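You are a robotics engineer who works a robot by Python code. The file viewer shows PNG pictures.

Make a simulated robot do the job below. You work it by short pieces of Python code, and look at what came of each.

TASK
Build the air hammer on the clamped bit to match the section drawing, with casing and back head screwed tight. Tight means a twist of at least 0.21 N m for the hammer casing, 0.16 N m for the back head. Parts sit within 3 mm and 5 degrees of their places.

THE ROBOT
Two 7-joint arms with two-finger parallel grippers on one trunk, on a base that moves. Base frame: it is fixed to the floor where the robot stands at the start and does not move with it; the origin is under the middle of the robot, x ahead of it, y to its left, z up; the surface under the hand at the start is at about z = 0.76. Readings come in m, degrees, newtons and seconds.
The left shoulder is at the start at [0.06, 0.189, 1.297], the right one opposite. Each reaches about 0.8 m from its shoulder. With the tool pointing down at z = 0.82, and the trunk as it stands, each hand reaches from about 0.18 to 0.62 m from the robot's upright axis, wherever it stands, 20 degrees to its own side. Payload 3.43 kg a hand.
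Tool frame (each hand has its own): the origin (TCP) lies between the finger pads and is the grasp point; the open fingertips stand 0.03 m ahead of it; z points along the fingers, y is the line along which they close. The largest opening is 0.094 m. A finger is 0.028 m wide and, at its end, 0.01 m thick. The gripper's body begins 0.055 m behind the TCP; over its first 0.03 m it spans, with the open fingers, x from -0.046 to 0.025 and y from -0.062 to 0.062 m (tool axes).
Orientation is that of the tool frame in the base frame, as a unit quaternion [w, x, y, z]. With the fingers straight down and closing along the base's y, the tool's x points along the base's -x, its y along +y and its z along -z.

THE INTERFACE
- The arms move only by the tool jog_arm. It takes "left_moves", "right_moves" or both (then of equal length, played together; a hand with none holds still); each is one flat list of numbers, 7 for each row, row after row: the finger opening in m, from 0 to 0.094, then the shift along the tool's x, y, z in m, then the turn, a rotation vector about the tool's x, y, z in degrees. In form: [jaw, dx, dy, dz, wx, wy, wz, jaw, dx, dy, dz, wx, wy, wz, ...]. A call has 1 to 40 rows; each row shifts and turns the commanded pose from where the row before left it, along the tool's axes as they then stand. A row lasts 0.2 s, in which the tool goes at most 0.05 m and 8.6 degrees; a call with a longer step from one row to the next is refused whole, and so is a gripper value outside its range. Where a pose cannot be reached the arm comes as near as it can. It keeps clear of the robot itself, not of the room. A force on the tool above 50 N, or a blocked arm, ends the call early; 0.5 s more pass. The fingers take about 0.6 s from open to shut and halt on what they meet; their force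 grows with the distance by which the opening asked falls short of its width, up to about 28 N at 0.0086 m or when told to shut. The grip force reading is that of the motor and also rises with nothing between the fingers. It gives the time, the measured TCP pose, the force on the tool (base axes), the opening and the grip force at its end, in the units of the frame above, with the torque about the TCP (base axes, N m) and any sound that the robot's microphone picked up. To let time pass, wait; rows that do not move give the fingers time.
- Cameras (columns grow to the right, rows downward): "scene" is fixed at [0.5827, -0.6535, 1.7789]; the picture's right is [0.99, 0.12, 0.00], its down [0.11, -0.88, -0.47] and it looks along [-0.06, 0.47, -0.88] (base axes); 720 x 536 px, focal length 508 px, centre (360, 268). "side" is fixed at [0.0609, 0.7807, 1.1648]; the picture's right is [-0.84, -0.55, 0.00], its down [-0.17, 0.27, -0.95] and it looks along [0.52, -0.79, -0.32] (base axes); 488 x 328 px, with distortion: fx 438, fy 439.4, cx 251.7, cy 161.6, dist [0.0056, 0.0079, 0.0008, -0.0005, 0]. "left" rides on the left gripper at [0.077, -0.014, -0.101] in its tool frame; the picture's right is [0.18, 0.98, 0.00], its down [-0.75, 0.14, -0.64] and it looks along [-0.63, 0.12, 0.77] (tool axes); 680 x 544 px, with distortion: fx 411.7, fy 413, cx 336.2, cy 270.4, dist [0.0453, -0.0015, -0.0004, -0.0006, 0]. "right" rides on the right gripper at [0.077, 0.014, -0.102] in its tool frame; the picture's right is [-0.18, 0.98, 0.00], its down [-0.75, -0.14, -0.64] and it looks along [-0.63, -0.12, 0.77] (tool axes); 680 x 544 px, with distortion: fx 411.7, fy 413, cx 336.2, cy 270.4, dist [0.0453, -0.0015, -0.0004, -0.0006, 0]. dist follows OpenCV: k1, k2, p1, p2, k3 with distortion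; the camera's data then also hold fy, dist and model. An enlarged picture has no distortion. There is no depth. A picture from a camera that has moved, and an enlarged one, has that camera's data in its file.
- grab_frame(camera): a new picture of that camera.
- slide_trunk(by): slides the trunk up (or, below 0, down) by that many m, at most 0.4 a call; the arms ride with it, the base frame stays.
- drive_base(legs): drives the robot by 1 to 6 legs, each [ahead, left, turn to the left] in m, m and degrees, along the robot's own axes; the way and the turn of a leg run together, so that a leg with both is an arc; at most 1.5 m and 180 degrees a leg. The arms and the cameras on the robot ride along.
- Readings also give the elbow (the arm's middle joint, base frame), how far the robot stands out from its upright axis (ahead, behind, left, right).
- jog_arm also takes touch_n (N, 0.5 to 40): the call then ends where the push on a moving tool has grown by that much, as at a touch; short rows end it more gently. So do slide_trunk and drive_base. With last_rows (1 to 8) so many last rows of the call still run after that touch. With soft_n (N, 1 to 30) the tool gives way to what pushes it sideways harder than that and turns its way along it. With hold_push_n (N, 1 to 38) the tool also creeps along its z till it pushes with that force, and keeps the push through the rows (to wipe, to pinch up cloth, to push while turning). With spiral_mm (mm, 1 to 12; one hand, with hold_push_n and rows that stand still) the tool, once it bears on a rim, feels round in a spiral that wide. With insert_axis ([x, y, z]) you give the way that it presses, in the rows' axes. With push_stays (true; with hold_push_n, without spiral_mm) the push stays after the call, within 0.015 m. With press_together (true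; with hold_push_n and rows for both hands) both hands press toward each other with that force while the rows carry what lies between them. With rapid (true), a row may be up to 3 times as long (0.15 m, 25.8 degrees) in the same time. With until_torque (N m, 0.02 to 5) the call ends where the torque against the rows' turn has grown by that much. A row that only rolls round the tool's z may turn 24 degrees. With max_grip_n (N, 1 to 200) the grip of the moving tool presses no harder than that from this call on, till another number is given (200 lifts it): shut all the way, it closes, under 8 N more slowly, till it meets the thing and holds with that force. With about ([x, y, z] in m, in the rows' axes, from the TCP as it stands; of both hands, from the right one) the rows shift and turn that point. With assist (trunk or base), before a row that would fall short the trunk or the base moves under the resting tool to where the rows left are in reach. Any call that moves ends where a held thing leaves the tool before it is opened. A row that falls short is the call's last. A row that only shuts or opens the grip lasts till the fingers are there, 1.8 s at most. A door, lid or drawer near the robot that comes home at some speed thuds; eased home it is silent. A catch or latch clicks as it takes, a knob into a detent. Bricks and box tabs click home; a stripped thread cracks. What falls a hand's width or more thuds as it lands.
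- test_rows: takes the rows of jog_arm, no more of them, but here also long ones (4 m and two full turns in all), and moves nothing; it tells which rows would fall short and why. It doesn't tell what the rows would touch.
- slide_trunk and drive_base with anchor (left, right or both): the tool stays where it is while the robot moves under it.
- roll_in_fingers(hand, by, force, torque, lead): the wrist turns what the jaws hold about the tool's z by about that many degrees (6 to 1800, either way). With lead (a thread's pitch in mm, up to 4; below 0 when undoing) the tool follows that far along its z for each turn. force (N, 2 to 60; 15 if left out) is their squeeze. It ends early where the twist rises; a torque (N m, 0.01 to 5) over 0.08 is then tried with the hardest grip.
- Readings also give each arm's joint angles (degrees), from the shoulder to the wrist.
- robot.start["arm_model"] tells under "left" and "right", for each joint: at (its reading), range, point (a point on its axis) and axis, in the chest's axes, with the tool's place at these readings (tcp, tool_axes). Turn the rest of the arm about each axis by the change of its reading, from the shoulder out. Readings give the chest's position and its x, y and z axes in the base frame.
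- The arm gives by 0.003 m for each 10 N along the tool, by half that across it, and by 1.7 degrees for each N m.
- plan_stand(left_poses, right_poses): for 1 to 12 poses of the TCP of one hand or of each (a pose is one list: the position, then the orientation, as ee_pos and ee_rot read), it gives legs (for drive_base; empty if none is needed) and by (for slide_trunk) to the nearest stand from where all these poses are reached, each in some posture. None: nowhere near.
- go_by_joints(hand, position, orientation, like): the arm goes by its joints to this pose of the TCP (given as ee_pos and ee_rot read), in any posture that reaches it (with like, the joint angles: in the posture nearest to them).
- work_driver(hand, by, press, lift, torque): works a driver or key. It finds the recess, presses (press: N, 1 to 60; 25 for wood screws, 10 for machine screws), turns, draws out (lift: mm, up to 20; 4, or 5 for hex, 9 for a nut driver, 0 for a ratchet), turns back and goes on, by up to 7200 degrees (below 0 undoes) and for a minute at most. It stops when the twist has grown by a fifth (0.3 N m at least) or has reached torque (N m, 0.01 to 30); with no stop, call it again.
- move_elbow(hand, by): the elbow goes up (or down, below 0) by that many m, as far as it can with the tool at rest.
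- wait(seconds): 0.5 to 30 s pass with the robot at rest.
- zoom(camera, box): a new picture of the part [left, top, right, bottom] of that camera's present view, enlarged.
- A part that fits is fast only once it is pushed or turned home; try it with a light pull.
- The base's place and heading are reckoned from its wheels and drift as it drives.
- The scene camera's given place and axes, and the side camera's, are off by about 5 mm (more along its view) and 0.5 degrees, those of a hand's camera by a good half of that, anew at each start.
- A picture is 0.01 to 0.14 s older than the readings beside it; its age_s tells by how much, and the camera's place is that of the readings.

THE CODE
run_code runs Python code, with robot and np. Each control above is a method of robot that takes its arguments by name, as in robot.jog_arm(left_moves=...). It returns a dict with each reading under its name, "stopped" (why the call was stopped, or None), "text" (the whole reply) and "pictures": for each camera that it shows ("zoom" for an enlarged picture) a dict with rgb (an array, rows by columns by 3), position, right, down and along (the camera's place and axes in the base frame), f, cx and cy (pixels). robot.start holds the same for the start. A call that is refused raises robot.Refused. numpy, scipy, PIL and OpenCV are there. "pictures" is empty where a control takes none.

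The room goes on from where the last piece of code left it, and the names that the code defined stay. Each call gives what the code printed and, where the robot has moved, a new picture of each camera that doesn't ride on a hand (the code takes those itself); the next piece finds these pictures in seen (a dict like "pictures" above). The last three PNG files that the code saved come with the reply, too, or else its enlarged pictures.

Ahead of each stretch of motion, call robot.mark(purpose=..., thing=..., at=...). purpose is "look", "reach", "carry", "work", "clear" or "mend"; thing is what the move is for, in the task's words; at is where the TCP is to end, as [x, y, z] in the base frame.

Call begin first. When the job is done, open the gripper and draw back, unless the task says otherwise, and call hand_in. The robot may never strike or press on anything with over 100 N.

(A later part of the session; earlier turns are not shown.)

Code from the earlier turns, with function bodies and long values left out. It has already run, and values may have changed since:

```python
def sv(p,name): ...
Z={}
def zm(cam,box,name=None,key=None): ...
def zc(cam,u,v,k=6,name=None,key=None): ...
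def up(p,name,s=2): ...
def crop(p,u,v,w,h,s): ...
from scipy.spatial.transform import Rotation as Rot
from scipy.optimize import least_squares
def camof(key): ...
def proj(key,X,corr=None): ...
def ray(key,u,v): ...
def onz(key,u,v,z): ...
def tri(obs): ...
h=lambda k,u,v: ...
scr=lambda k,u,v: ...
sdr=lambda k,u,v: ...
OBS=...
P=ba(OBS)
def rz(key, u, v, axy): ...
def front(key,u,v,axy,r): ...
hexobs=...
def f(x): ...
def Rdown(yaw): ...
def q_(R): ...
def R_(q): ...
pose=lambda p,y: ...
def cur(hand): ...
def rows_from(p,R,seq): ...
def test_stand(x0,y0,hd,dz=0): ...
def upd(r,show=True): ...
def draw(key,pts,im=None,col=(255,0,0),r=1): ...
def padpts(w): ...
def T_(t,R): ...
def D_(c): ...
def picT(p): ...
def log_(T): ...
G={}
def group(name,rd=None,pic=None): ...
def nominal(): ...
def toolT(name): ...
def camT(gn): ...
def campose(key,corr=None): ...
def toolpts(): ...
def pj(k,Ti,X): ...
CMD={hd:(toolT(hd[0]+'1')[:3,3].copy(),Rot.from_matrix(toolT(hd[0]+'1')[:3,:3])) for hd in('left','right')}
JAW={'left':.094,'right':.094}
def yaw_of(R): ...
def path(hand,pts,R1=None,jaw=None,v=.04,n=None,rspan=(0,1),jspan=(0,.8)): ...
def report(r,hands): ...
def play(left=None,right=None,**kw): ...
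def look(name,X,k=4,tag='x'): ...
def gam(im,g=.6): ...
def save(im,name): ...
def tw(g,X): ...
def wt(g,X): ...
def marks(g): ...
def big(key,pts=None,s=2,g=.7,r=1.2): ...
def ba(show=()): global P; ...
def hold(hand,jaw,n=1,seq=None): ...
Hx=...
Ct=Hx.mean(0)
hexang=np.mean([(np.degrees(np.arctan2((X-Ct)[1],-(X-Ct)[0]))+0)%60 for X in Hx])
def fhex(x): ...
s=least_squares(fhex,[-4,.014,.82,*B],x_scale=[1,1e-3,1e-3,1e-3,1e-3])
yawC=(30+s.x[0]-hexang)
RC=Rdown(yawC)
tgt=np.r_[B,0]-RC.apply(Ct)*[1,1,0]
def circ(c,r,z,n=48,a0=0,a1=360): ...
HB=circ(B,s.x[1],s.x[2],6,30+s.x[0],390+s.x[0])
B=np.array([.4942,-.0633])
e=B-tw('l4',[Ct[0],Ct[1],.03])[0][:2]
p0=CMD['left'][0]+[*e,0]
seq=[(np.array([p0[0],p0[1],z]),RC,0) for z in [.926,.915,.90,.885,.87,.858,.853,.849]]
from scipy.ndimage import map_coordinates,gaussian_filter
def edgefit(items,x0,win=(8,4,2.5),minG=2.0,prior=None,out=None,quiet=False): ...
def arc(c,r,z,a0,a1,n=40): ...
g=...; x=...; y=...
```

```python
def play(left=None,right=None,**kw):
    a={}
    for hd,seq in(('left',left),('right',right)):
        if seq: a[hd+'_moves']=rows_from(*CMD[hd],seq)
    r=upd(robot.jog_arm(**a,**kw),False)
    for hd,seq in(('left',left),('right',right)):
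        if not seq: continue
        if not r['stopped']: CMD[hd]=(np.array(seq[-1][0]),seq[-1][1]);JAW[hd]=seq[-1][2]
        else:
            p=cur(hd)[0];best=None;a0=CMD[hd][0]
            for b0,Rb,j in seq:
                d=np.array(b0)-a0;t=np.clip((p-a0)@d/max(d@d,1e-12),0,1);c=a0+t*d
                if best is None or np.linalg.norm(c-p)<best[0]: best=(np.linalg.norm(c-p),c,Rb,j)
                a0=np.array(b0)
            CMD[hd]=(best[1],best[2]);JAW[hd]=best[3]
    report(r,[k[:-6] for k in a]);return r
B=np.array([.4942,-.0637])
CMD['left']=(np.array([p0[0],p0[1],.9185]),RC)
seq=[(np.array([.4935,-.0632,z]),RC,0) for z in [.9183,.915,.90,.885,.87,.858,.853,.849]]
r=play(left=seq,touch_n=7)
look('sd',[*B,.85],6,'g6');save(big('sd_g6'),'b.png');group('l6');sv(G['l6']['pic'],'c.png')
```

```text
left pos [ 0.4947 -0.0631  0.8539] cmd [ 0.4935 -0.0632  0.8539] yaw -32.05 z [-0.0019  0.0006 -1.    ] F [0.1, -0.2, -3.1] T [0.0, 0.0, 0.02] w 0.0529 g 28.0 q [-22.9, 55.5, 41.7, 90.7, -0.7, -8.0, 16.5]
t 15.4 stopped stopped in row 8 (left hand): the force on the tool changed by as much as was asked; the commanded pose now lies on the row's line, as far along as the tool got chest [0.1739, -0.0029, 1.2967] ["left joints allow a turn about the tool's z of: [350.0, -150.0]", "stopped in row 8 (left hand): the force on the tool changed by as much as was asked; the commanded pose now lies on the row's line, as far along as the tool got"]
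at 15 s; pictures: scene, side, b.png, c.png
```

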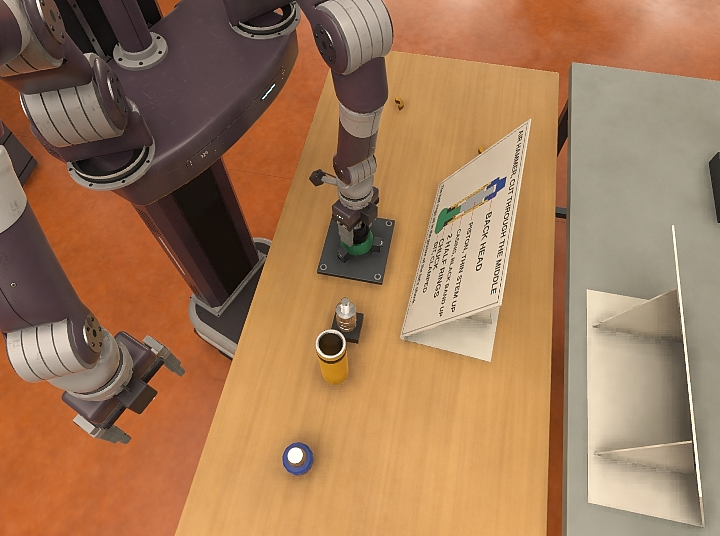

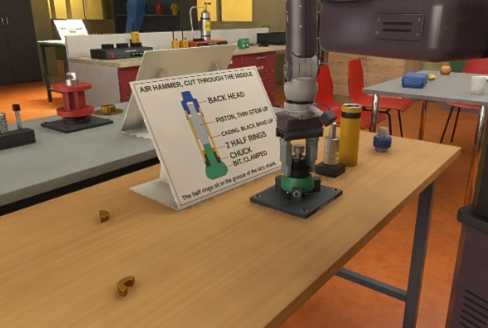

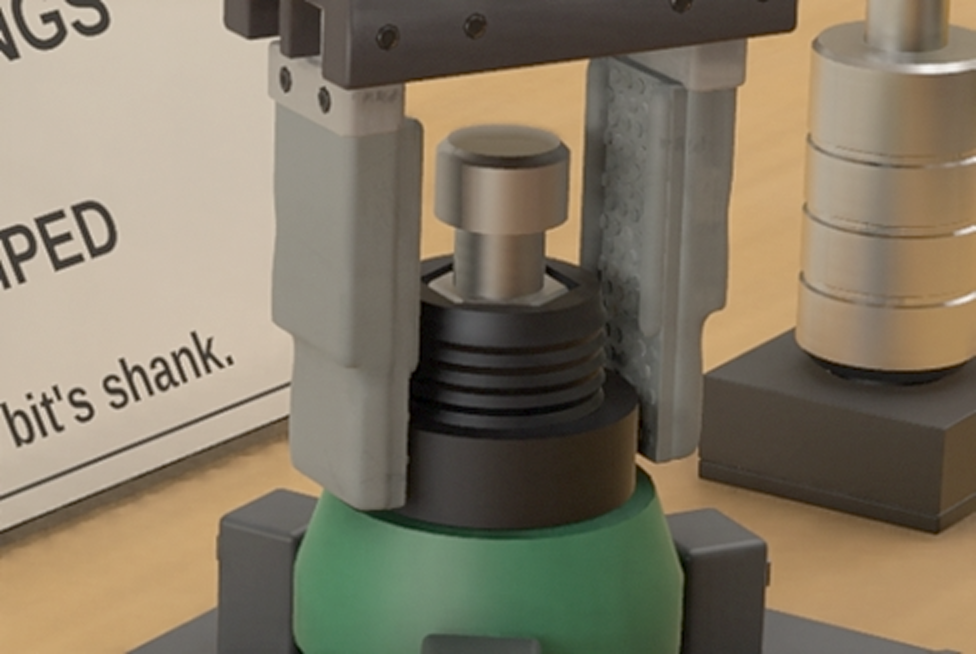

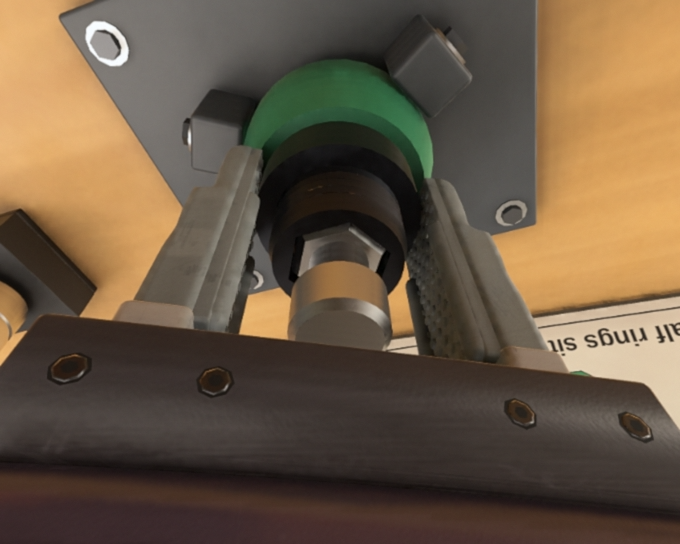

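```python
look('l6',[*B,.865],3,'bit')
ba(['bit','r1oA','r1oB'])
def ringpose(n):
    d=P['r%soA'%n]-P['r%soB'%n];return (P['r%soA'%n]+P['r%soB'%n])/2,np.degrees(np.arctan2(d[1],d[0]))-90
ev=lambda a:np.array([np.cos(np.radians(a)),np.sin(np.radians(a)),0])
c1,y1=ringpose('1');print(c1,y1)
g1=c1+.003*ev(y1)
p0=CMD['left'][0]
robot.mark(purpose='clear',thing='chuck',at=[float(p0[0]),float(p0[1]),0.94])
r=play(left=hold('left',.07))
robot.mark(purpose='reach',thing='half ring',at=[float(g1[0]),float(g1[1]),0.792])
r=play(left=path('left',[[p0[0],p0[1],.91],[p0[0],p0[1],.96],[g1[0],g1[1],.93],[g1[0],g1[1],.83]],Rdown(y1),.056,rspan=(.15,.9),jspan=(.3,.8),v=.045))
look('l7',c1,4,'r1');RK1=['r1oA','r1iA','r1iB','r1oB'];save(big('l7_r1',np.array([P[k] for k in RK1])),'a.png');print(proj('l7_r1',np.array([P[k] for k in RK1]))*2)
look('sd',[*B,.86],6,'g7');save(big('sd_g7'),'b.png');save(big('l6_bit'),'c.png')
```

```text
chi2 49.5 dof 129 max 2.2
scene [-2.843   2.1238 -2.5299] [ 0.0283 -0.3336 -0.0375] sd [1.9121 1.6645 1.4206]
side [-2.9664 -1.2782 -0.0299] [-0.0112 -0.1522 -0.0052] sd [1.1089 1.3886 1.5486]
left [0.0674 0.5708 4.8426] [-0.1679 -0.0361  0.3572] sd [0.1228 0.3568 0.5698]
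right [-0.0302  0.3661  3.6024] [-0.0431  0.0823 -0.1425] sd [0.1317 0.362  0.575 ]
EP [0.0002 0.0001 0.0039] GEO [ 0.0139  0.0481  0.0299  0.0245 -0.0648  0.0397  0.0218]
bit [ 0.494  -0.0639  0.8877] [0.4639 0.4621 0.7096] [[-0.4, 0.3], [0.8, -0.0], [0.3, 0.6]]
r1oA [0.5367 0.415  0.7711] [0.6684 0.6662 0.8622] [[0.1, -0.1], [0.1, 0.0]]
r1oB [0.5526 0.38   0.7712] [0.6455 0.6473 0.8348] [[0.3, -0.2], [0.2, 0.1]]
[0.5446 0.3975 0.7711] 24.559857118925407
left pos [ 0.493  -0.0639  0.8547] cmd [ 0.4935 -0.0632  0.8539] yaw -32.05 z [-0.0038  0.0011 -1.    ] F [-0.8, 0.3, 0.3] T [0.0, -0.02, -0.04] w 0.0698 g 0.0 q [-23.0, 55.5, 41.8, 90.8, -0.5, -7.9, 16.4]
t 16.7 stopped None chest [0.1735, -0.003, 1.2969] ["left joints allow a turn about the tool's z of: [350.0, -150.0]"]
left pos [0.5477 0.3998 0.8271] cmd [0.5474 0.3988 0.83  ] yaw 24.49 z [-0.0054 -0.0032 -1.    ] F [0.3, 0.3, 0.7] T [-0.01, -0.02, 0.01] w 0.055 g 0.0 q [71.2, 65.1, 35.5, 74.7, -1.1, 4.8, -20.7]
t 21.0 stopped None chest [0.1719, -0.0002, 1.2951] ["left joints allow a turn about the tool's z of: [150.0, -350.0]"]
[[1058.4167  599.0404]
 [ 864.0269  554.0368]
 [ 500.9097  495.6559]
 [ 296.3749  471.7111]]
at 21 s; pictures: scene, side, a.png, b.png, c.png
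```

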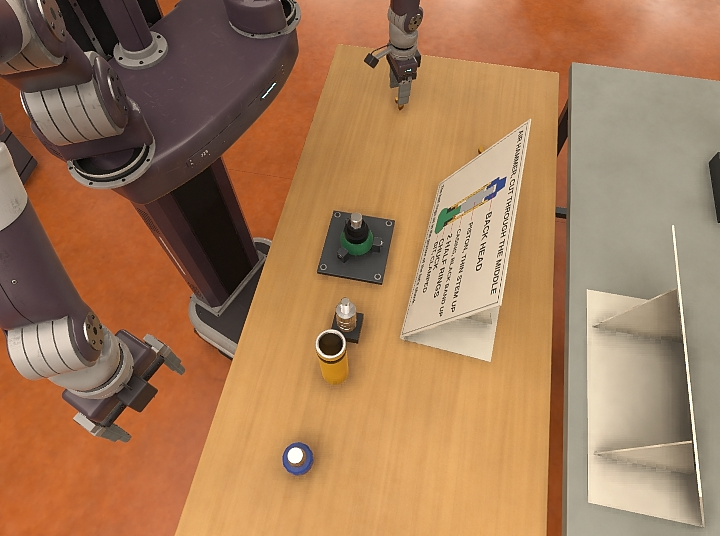

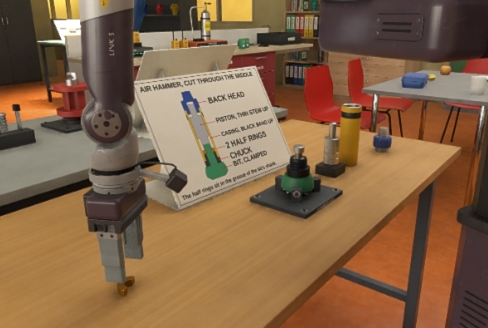

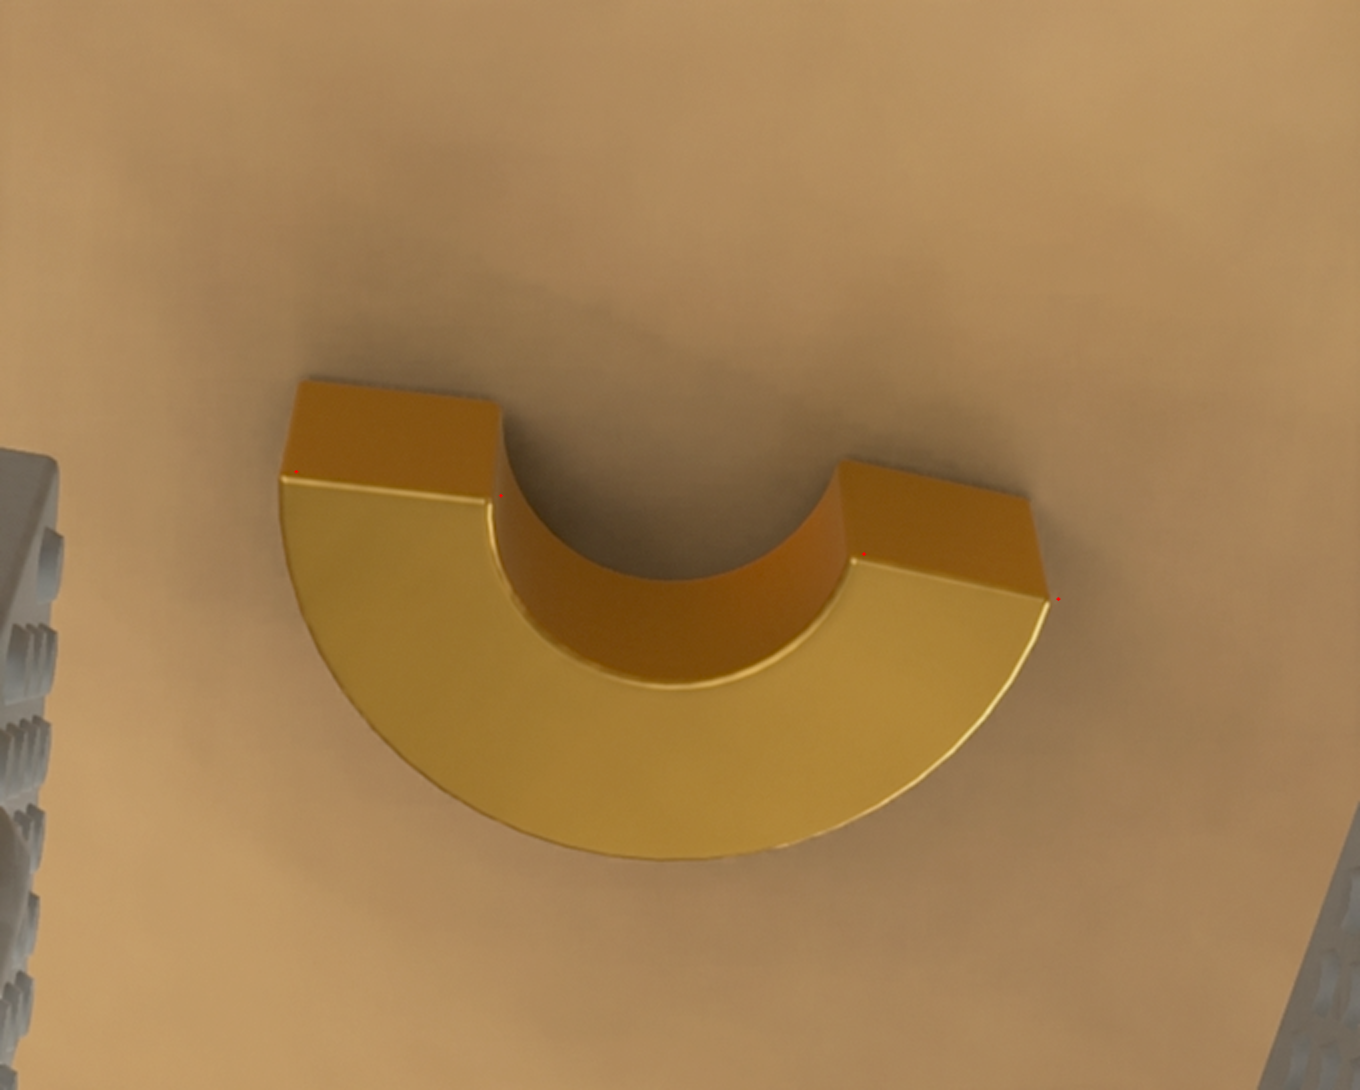

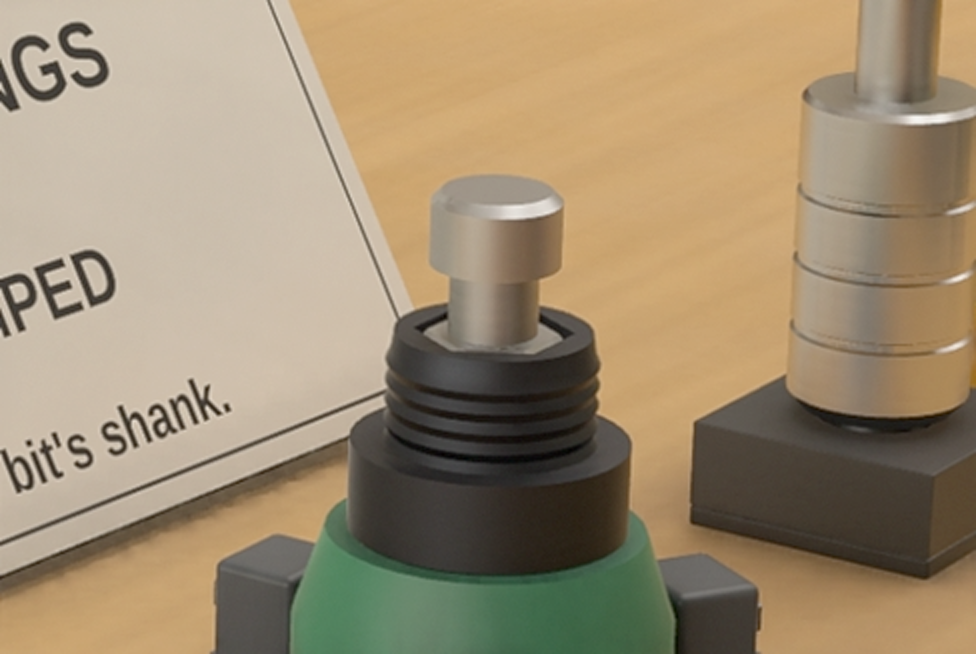

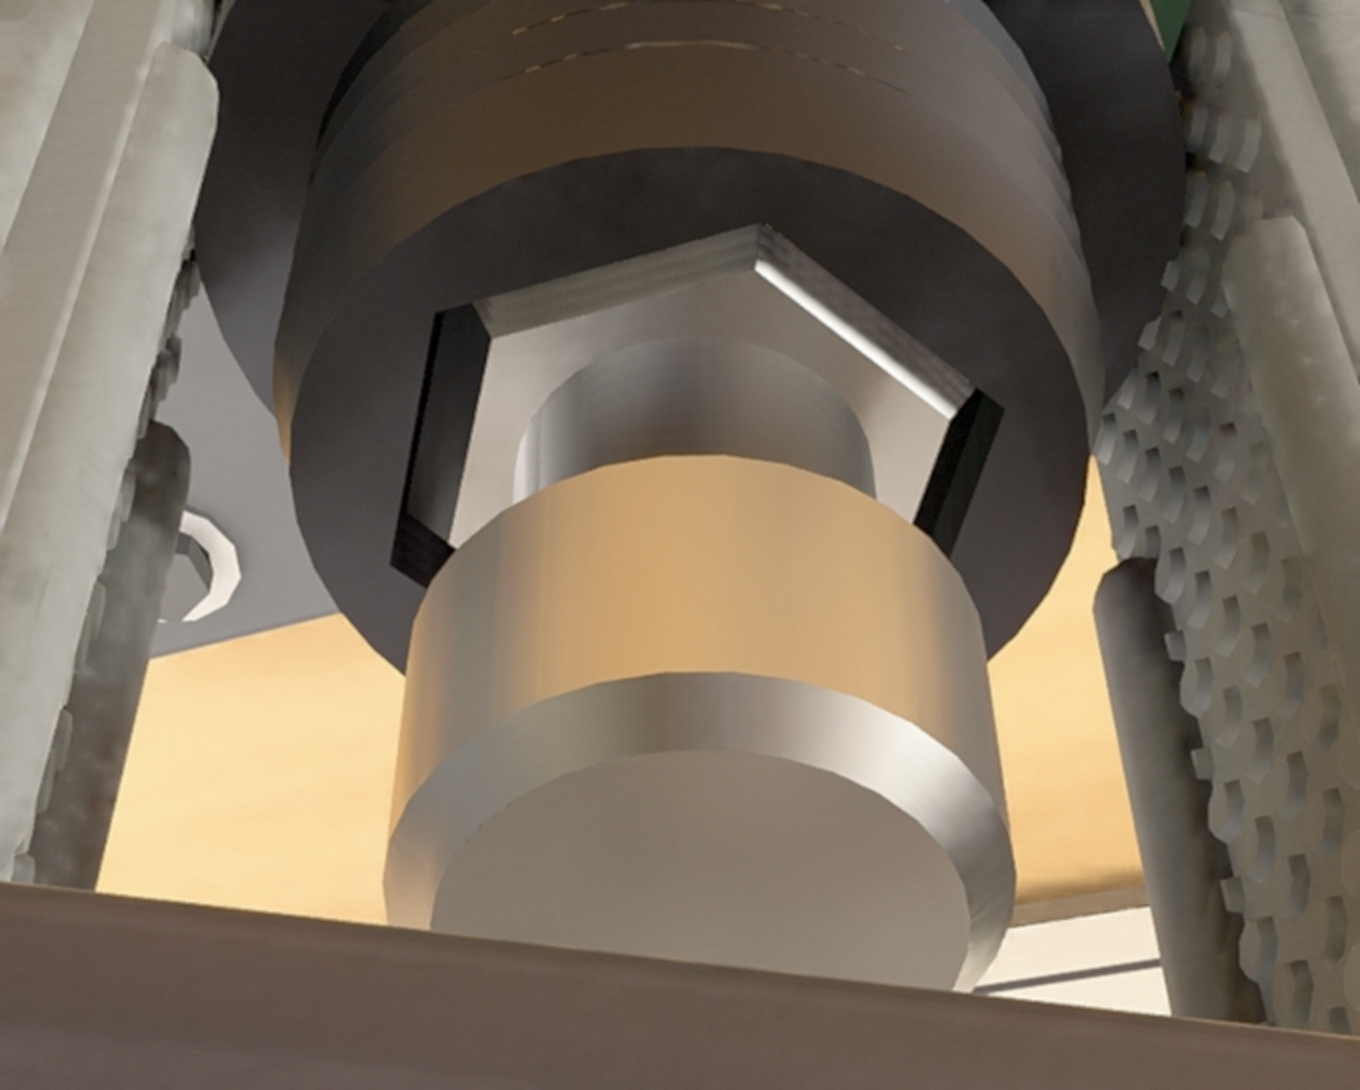

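```python
for k,(u,v) in zip(RK1+['r1oBb','r1oAb'],[(1048,601),(854,560),(489,501),(282,478),(301,380),(1030,498)]): OBS[k].append(('l7_r1',u/2,v/2))
ba(['bit','r1oA','r1oB','r1oAb'])
c1,y1=ringpose('1');print(c1,y1,toolT('l7')[:3,3],G['l7']['T'][:3,3])
x=edgefit([('l7_r1',lambda x:arc(x,x[2],c1[2],y1-80,y1+80)),('l7_r1',lambda x:arc(x,x[3],c1[2]-.012,y1-70,y1+70))],[c1[0],c1[1],.0192,.009],win=(14,6,3))
print('corner line ahead of centre',(c1[:2]-x[:2])@ev(y1)[:2])
# groove: side camera and hand camera together
x=edgefit([('sd_g7',lambda x:arc(x,x[2],x[3],117-70,117+70)),('l6_bit',lambda x:arc(x,x[2],x[3],148-70,148+70)),('l6_bit',lambda x:arc(x,x[2],x[4],148-80,148+80)),('sd_g7',lambda x:arc(x,x[2],x[4],117-70,117+70))],[*B,.0124,.874,.8857],win=(6,4,3))
x=edgefit([('sd_g7',lambda x:arc(x,x[2],x[3],117-140,117+140,80)),('l6_bit',lambda x:arc(x,x[2],x[3],148-110,148+110))],[*B,.0188,.8605],win=(6,4,3))
print(front('sd_g7',494/2,282/2,B,.0124),front('sd_g7',492/2,363/2,B,.0188))
look('sd',tw('l7',[0,0,.03]),3,'g7b');save(big('sd_g7b',tw('l7',marks('l7')),2),'a.png')
```

```text
chi2 54.6 dof 141 max 2.2
scene [-2.7485  2.0386 -2.4613] [ 0.0227 -0.3314 -0.0364] sd [1.8672 1.6177 1.3797]
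side [-3.045  -1.2087  0.5596] [-0.0046 -0.151   0.0149] sd [1.1001 1.3668 1.3004]
left [0.1255 0.6233 5.0846] [-0.1777 -0.0497  0.3618] sd [0.1197 0.3556 0.5339]
right [-0.0444  0.3049  3.7132] [-0.0592  0.0867 -0.139 ] sd [0.131  0.3614 0.5385]
EP [0.0002 0.0001 0.0038] GEO [ 0.0139  0.048   0.0299  0.0245 -0.0647  0.0396  0.0217]
bit [ 0.4942 -0.064   0.8877] [0.4526 0.4395 0.7068] [[-0.5, 0.4], [0.8, -0.0], [0.3, 0.6]]
r1oA [0.5369 0.4147 0.7712] [0.4193 0.421  0.7909] [[0.1, -0.1], [0.2, 0.1], [-0.0, 0.0]]
r1oB [0.5531 0.3797 0.7714] [0.4536 0.3563 0.8099] [[0.7, -0.2], [-0.3, -0.2], [0.1, -0.3]]
r1oAb [0.5367 0.4147 0.7595] [0.4213 0.4201 0.8054] [[-0.3, 0.0], [1.5, 0.7], [-0.0, 0.7]]
[0.545  0.3972 0.7713] 24.832762611680366 [0.5472 0.3995 0.8272] [0.5473 0.3994 0.8273]
fit [0.5439 0.3967 0.0194 0.0091] n 80 inl 77 med 0.25
corner line ahead of centre 0.001190025198393136
fit [ 0.4944 -0.0631  0.0125  0.8737  0.8862] n 150 inl 147 med 0.24
fit [ 0.4945 -0.0635  0.0189  0.8604] n 99 inl 78 med 0.37
0.8737584402407417 0.8598956459819098
at 21 s; pictures: a.png
```

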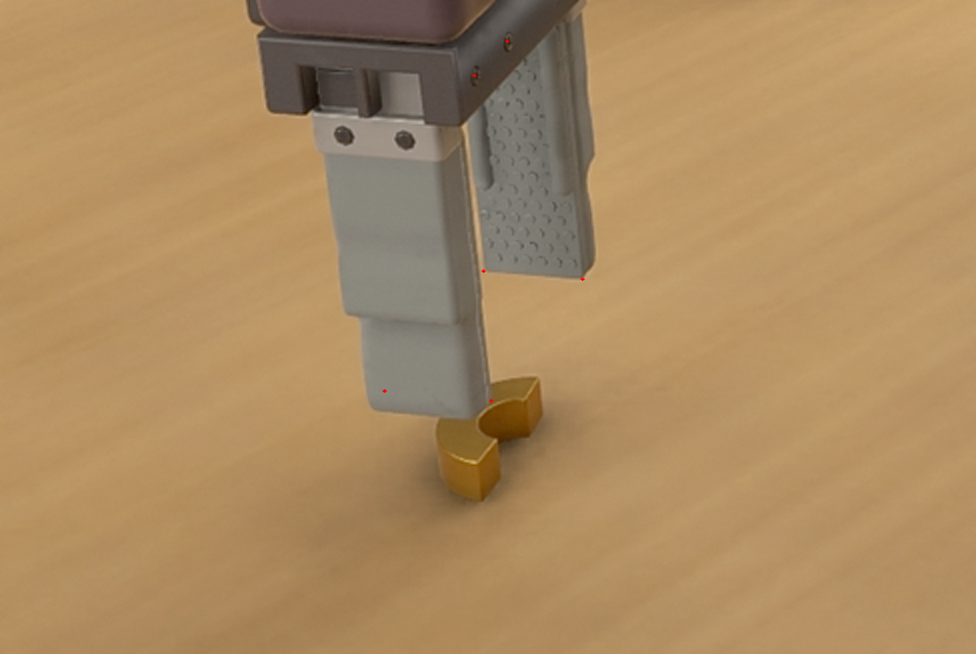

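```python
p0=CMD['left'][0]
s=path('left',[p0+[-.0002,-.0009,-.0345]],jaw=.05,v=.02)
r=play(left=hold('left',0,1,hold('left',.05,1,s)),max_grip_n=16)
look('l8',c1+.006*ev(y1),3,'r1');save(big('l8_r1',np.array([P[k] for k in RK1])),'a.png')
look('sd',c1,4,'g8');save(big('sd_g8',tw('l8',marks('l8')),2),'b.png');print(toolT('l8')[:3,3])
```

```text
left pos [0.5461 0.3986 0.7936] cmd [0.5472 0.3979 0.7955] yaw 24.49 z [-0.0031 -0.0048 -1.    ] F [-0.1, 0.6, -0.2] T [0.0, -0.02, 0.0] w 0.0378 g 16.3 q [71.2, 72.3, 34.2, 69.0, 0.8, 4.7, -22.7]
t 22.9 stopped None chest [0.172, -0.0001, 1.2951] ["left joints allow a turn about the tool's z of: [150.0, -350.0]"]
[0.5461 0.3984 0.7934]
at 23 s; pictures: scene, side, a.png, b.png
```

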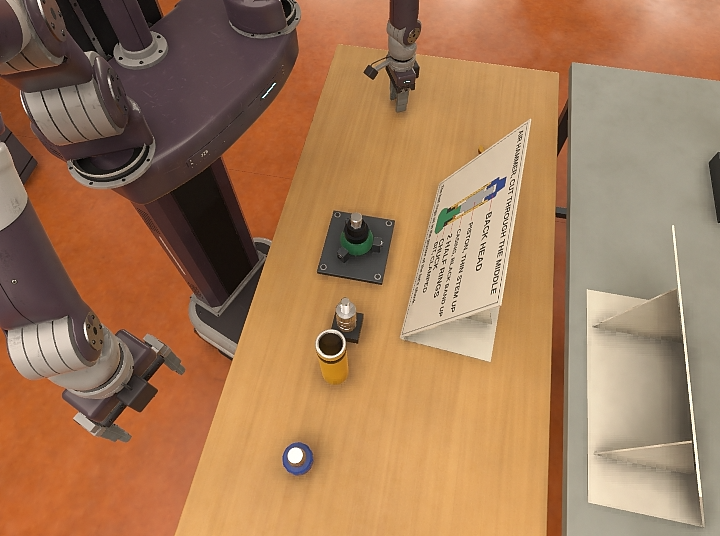

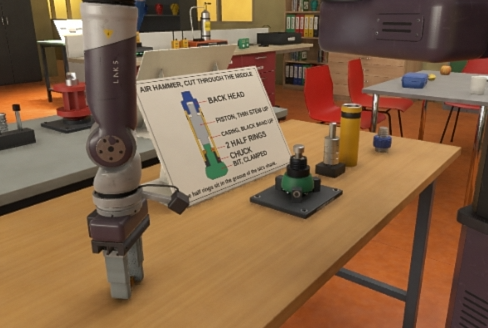

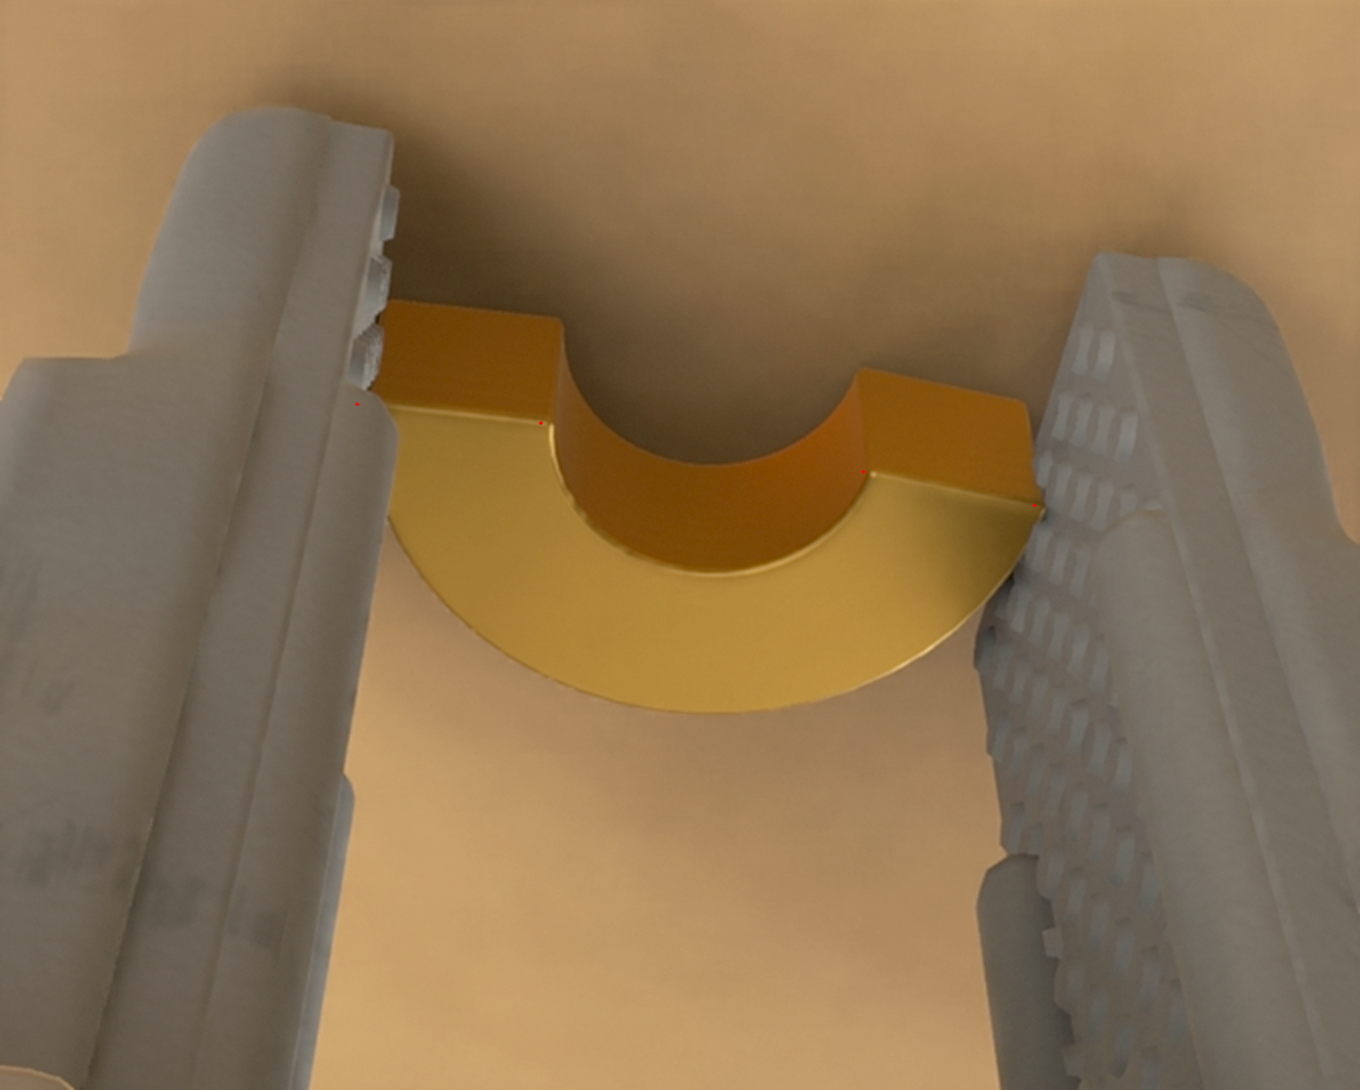

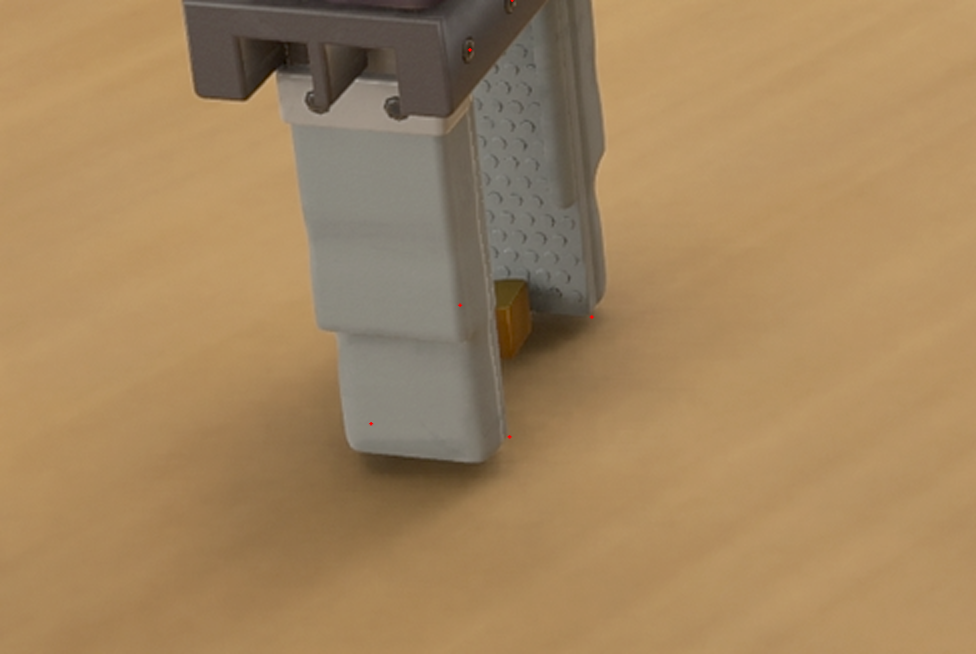

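```python
def ringcurves(g,x,sgn):
    # x: cx,cy,ztop,yaw,pitch in tool frame; sgn=-1: arc toward tool -x
    Rm=Rot.from_euler('zy',[x[3],x[4]]).as_matrix();o=np.array(x[:3]);a=180 if sgn<0 else 0
    return lambda X:tw(g,X@Rm.T+o),a
def seg(a,b,n=15): return np.linspace(a,b,n)
def ring1items(g,k):
    T=lambda x,X:ringcurves(g,x,-1)[0](X);pt=lambda r,a,z:[r*np.cos(np.radians(a)),r*np.sin(np.radians(a)),z]
    return [(k,lambda x:T(x,arc([0,0],.0194,0,125,235))),(k,lambda x:T(x,arc([0,0],.0091,.0118,110,250))),
            (k,lambda x:T(x,seg(pt(.010,93,.0118),pt(.018,93,.0118)))),(k,lambda x:T(x,seg(pt(.010,-93,.0118),pt(.018,-93,.0118)))),
            (k,lambda x:T(x,seg(pt(.010,93,0),pt(.018,93,0)))),(k,lambda x:T(x,seg(pt(.010,-93,0),pt(.017,-93,0))))]
x0=np.array([.0025,0,.0221,0,0]);xr=edgefit(ring1items('l8','l8_r1'),x0,win=(10,5,3),prior=np.array([.01,.01,.0001,.1,.002]))
psi=-35;RP=Rdown(psi)
tp=np.r_[B,0]-RP.apply([xr[0],xr[1],0]);pre=tp+.015*ev(psi)
robot.mark(purpose='carry',thing='half ring',at=[float(tp[0]),float(tp[1]),0.8948])
p0=CMD['left'][0]
r=play(left=path('left',[[p0[0],p0[1],.93],[pre[0],pre[1],.975],[pre[0],pre[1],.93],[pre[0],pre[1],.898]],RP,rspan=(.1,.85),v=.045))
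look('l9',[*B,.864],2.6,'r1');save(big('l9_r1'),'a.png')
look('sd',[*B,.87],6,'g9');save(big('sd_g9',tw('l9',marks('l9')),3),'b.png');print(toolT('l9')[:3,3])
```

```text
fit [ 0.0025 -0.      0.0221 -0.0012  0.0047] n 145 inl 124 med 0.48
left pos [ 0.5073 -0.0733  0.8961] cmd [ 0.5086 -0.0738  0.898 ] yaw -34.91 z [-0.0044 -0.0007 -1.    ] F [-0.2, 0.5, -1.4] T [-0.02, -0.01, -0.01] w 0.0378 g 16.3 q [-22.2, 40.5, 52.2, 86.7, 19.2, 0.6, -7.2]
t 27.3 stopped None chest [0.1716, -0.0013, 1.2948] ["left joints allow a turn about the tool's z of: [340.0, -320.0]"]
[ 0.5075 -0.0734  0.8968]
at 27 s; pictures: scene, side, a.png, b.png
```

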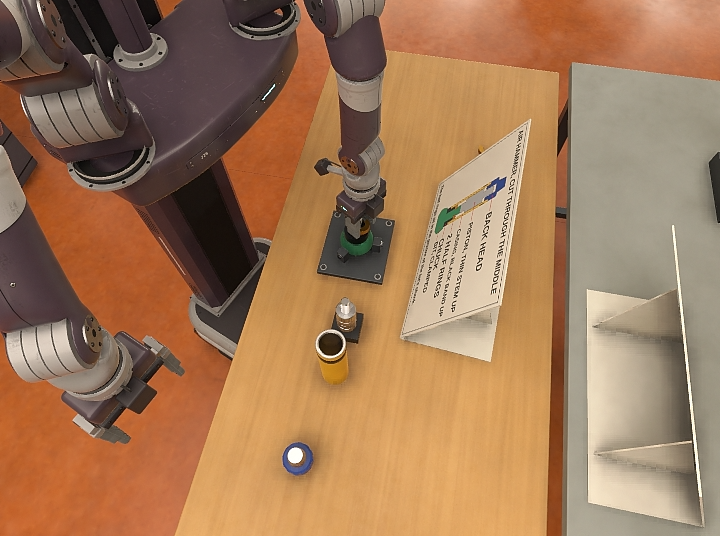

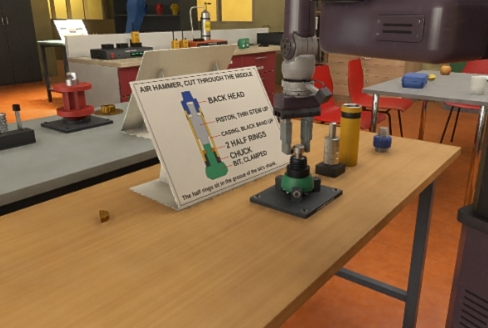

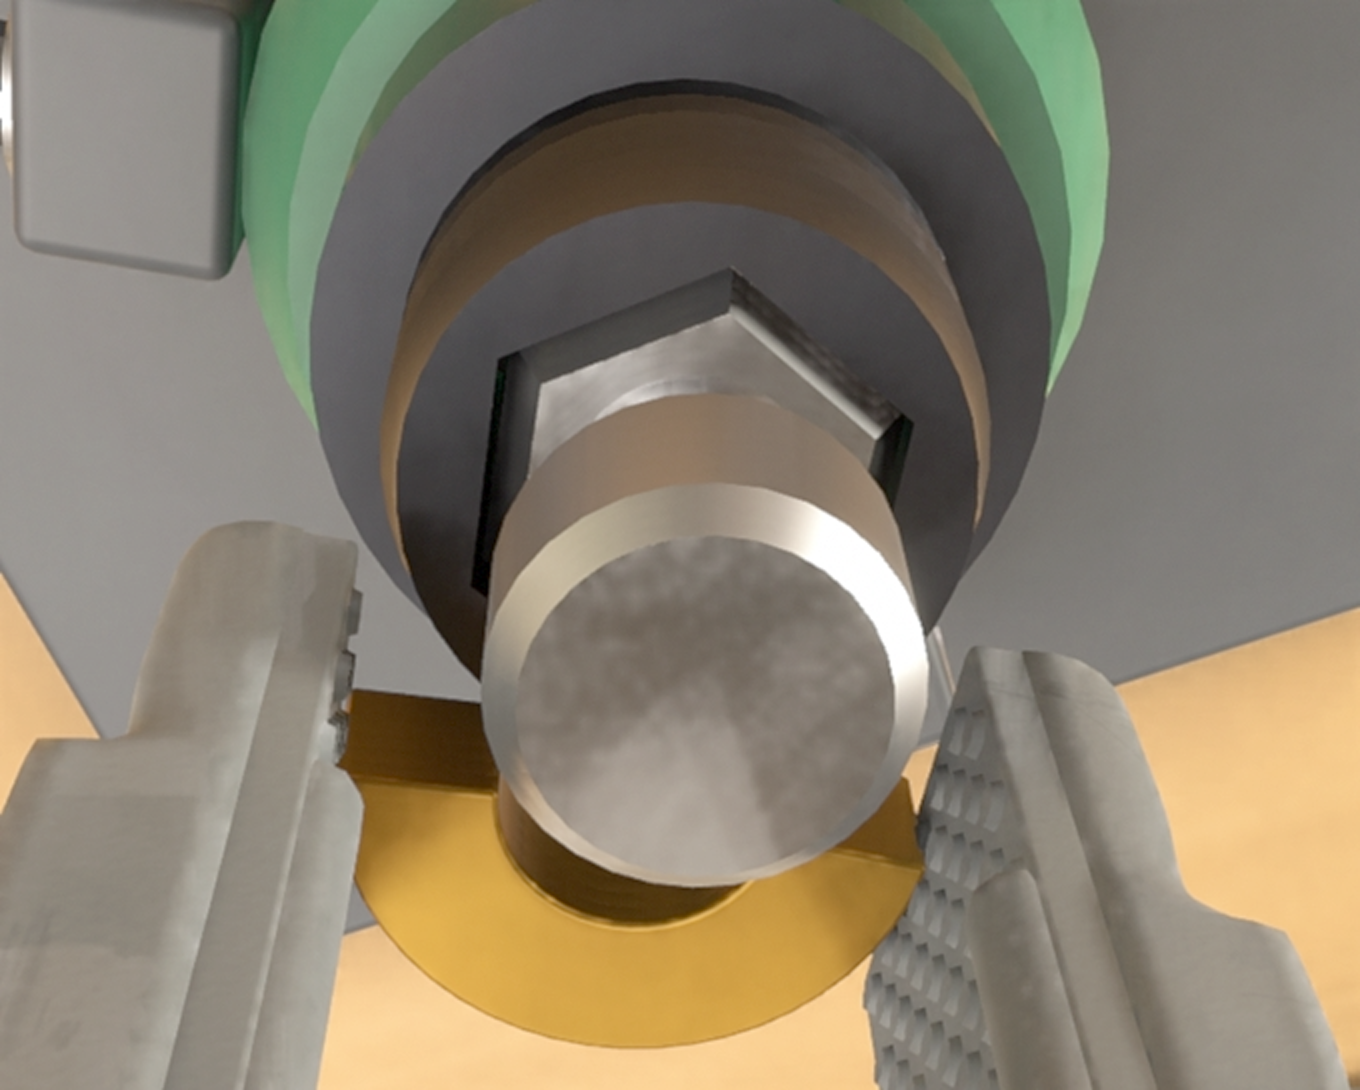

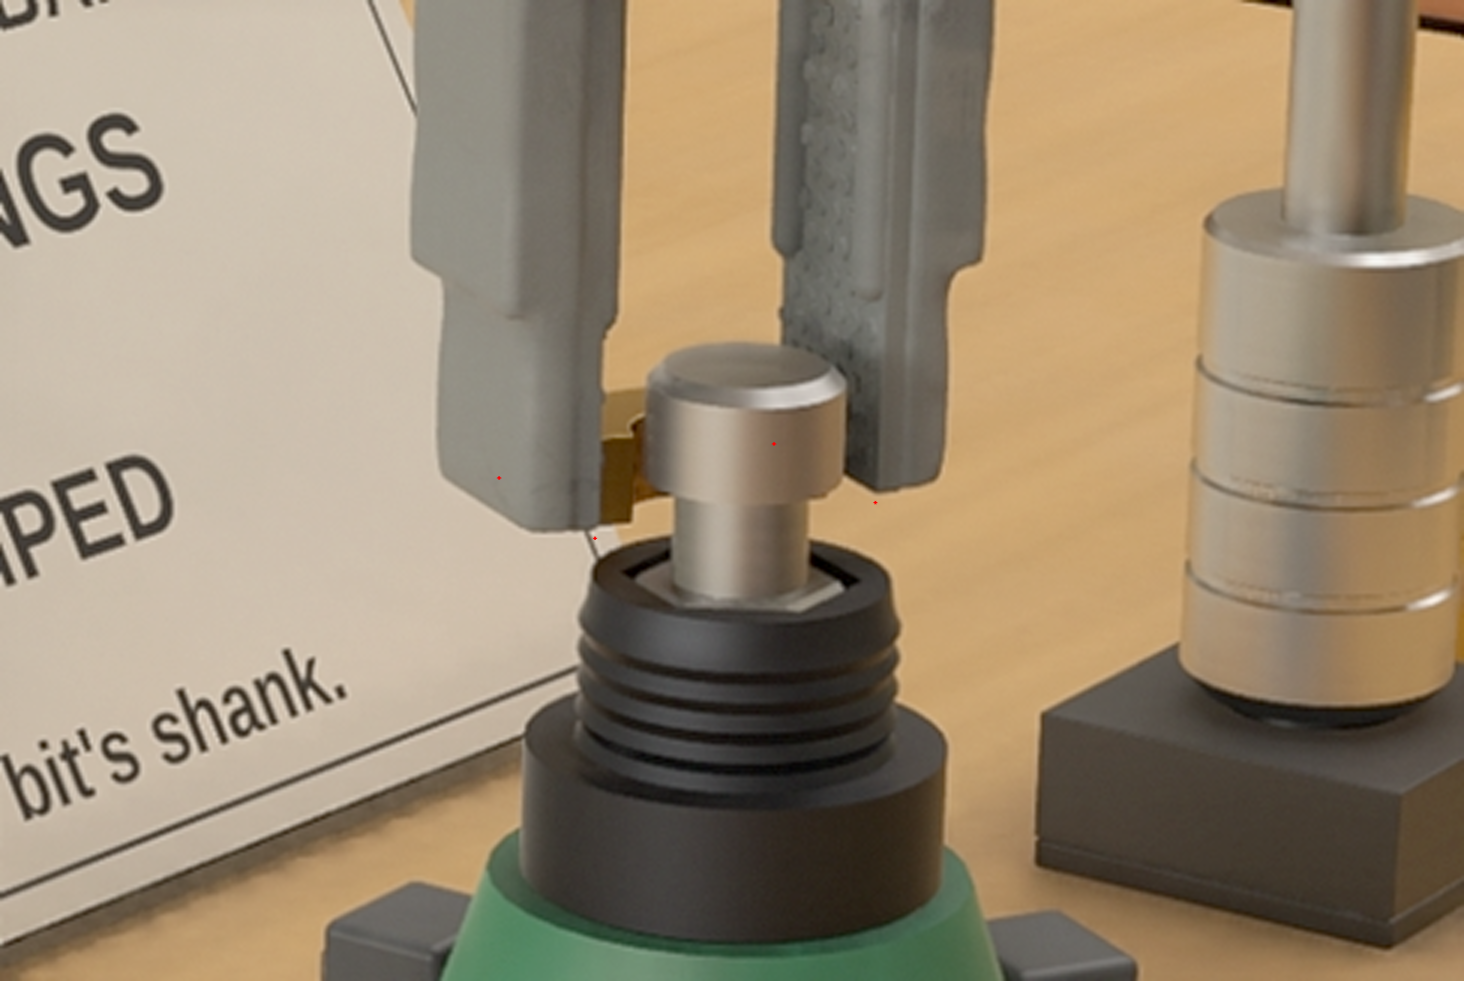

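```python
BH=np.array([.4944,-.0633])
def setd(g,x):
    # world shift (and small turn) of the tool of group g
    R=G[g]['T'][:3,:3];G[g]['d']=np.r_[R.T@x[:3],R.T@x[3:6] if len(x)>=6 else np.zeros(3)]
def locate(g,items,x0=None,win=(10,5,3),six=True):
    def wrap(fn):
        def f(x): setd(g,x);return fn()
        return f
    x0=np.zeros(3) if x0 is None else np.array(x0,float)
    x=edgefit([(k,wrap(fn)) for k,fn in items],np.r_[x0,0,0,0],win=win,prior=np.array([.005]*3+[.003]*3));setd(g,x);return x
setd('l9',np.zeros(3));d0=np.r_[BH,.8877]-onz('l9_r1',705/2,700/2,.8877);print(d0)
def tipedge(g,side):
    m=marks(g);a,b=(m[4],m[5]) if side<0 else (m[6],m[7]);return a,b
def bititems(g,k,psi,chuck=True):
    a=psi+180;it=[(k,lambda:arc(BH,.0104,.8877,a-100,a+100)),(k,lambda:arc(BH,.0125,.8860,a-130,a+130)),(k,lambda:arc(BH,.0125,.8737,a-55,a+55,20))]
    if chuck: it+=[(k,lambda:arc(CC,.0189,.8604,a-100,a+100)),(k,lambda:arc(CC,.027,.8384,a-100,a+100))]
    return it
CC=np.array([.4945,-.0635])
a,b=tipedge('l9',-1)
x=locate('l9',bititems('l9','l9_r1',psi),d0,win=(14,8,4,3));print(toolT('l9')[:3,3],proj('sd_g9',tw('l9',marks('l9')))[[4,6]]*3)
xr=edgefit(ring1items('l9','l9_r1'),xr,win=(6,4,3),prior=np.array([.01,.01,.0001,.1,.01]))
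pt=lambda r,a,z:[r*np.cos(np.radians(a)),r*np.sin(np.radians(a)),z]
Tr=ringcurves('l9',xr,-1)[0];cr=Tr(np.array([[0,0,.0118]]))[0];print('ring centre bottom',cr,'rel',RP.inv().apply(np.r_[BH,.8604]-cr)*1e3)
save(big('l9_r1',np.vstack([f() for k,f in bititems('l9','l9_r1',psi)]+[f(xr) for k,f in ring1items('l9','l9_r1')])),'a.png')
save(big('sd_g9',np.vstack([tw('l9',marks('l9')),Tr(np.array([pt(.0091,93,0),pt(.0091,93,.0118)])),arc(BH,.0125,.8737,50,190,10),arc(CC,.0189,.8604,0,360,24)]),3),'b.png')
```

```text
[ 0.0011 -0.0007  0.    ]
fit [ 0.0003 -0.0005 -0.0001  0.0053 -0.0071  0.    ] n 173 inl 133 med 0.37
[ 0.5078 -0.0739  0.8967] [[872.9325 503.3098]
 [592.7477 536.5023]]
fit [ 0.0027 -0.      0.0218 -0.0159  0.0069] n 100 inl 86 med 0.19
ring centre bottom [ 0.5056 -0.0721  0.8631] rel [14.2406  0.8024  2.686 ]
at 27 s; pictures: a.png, b.png
```

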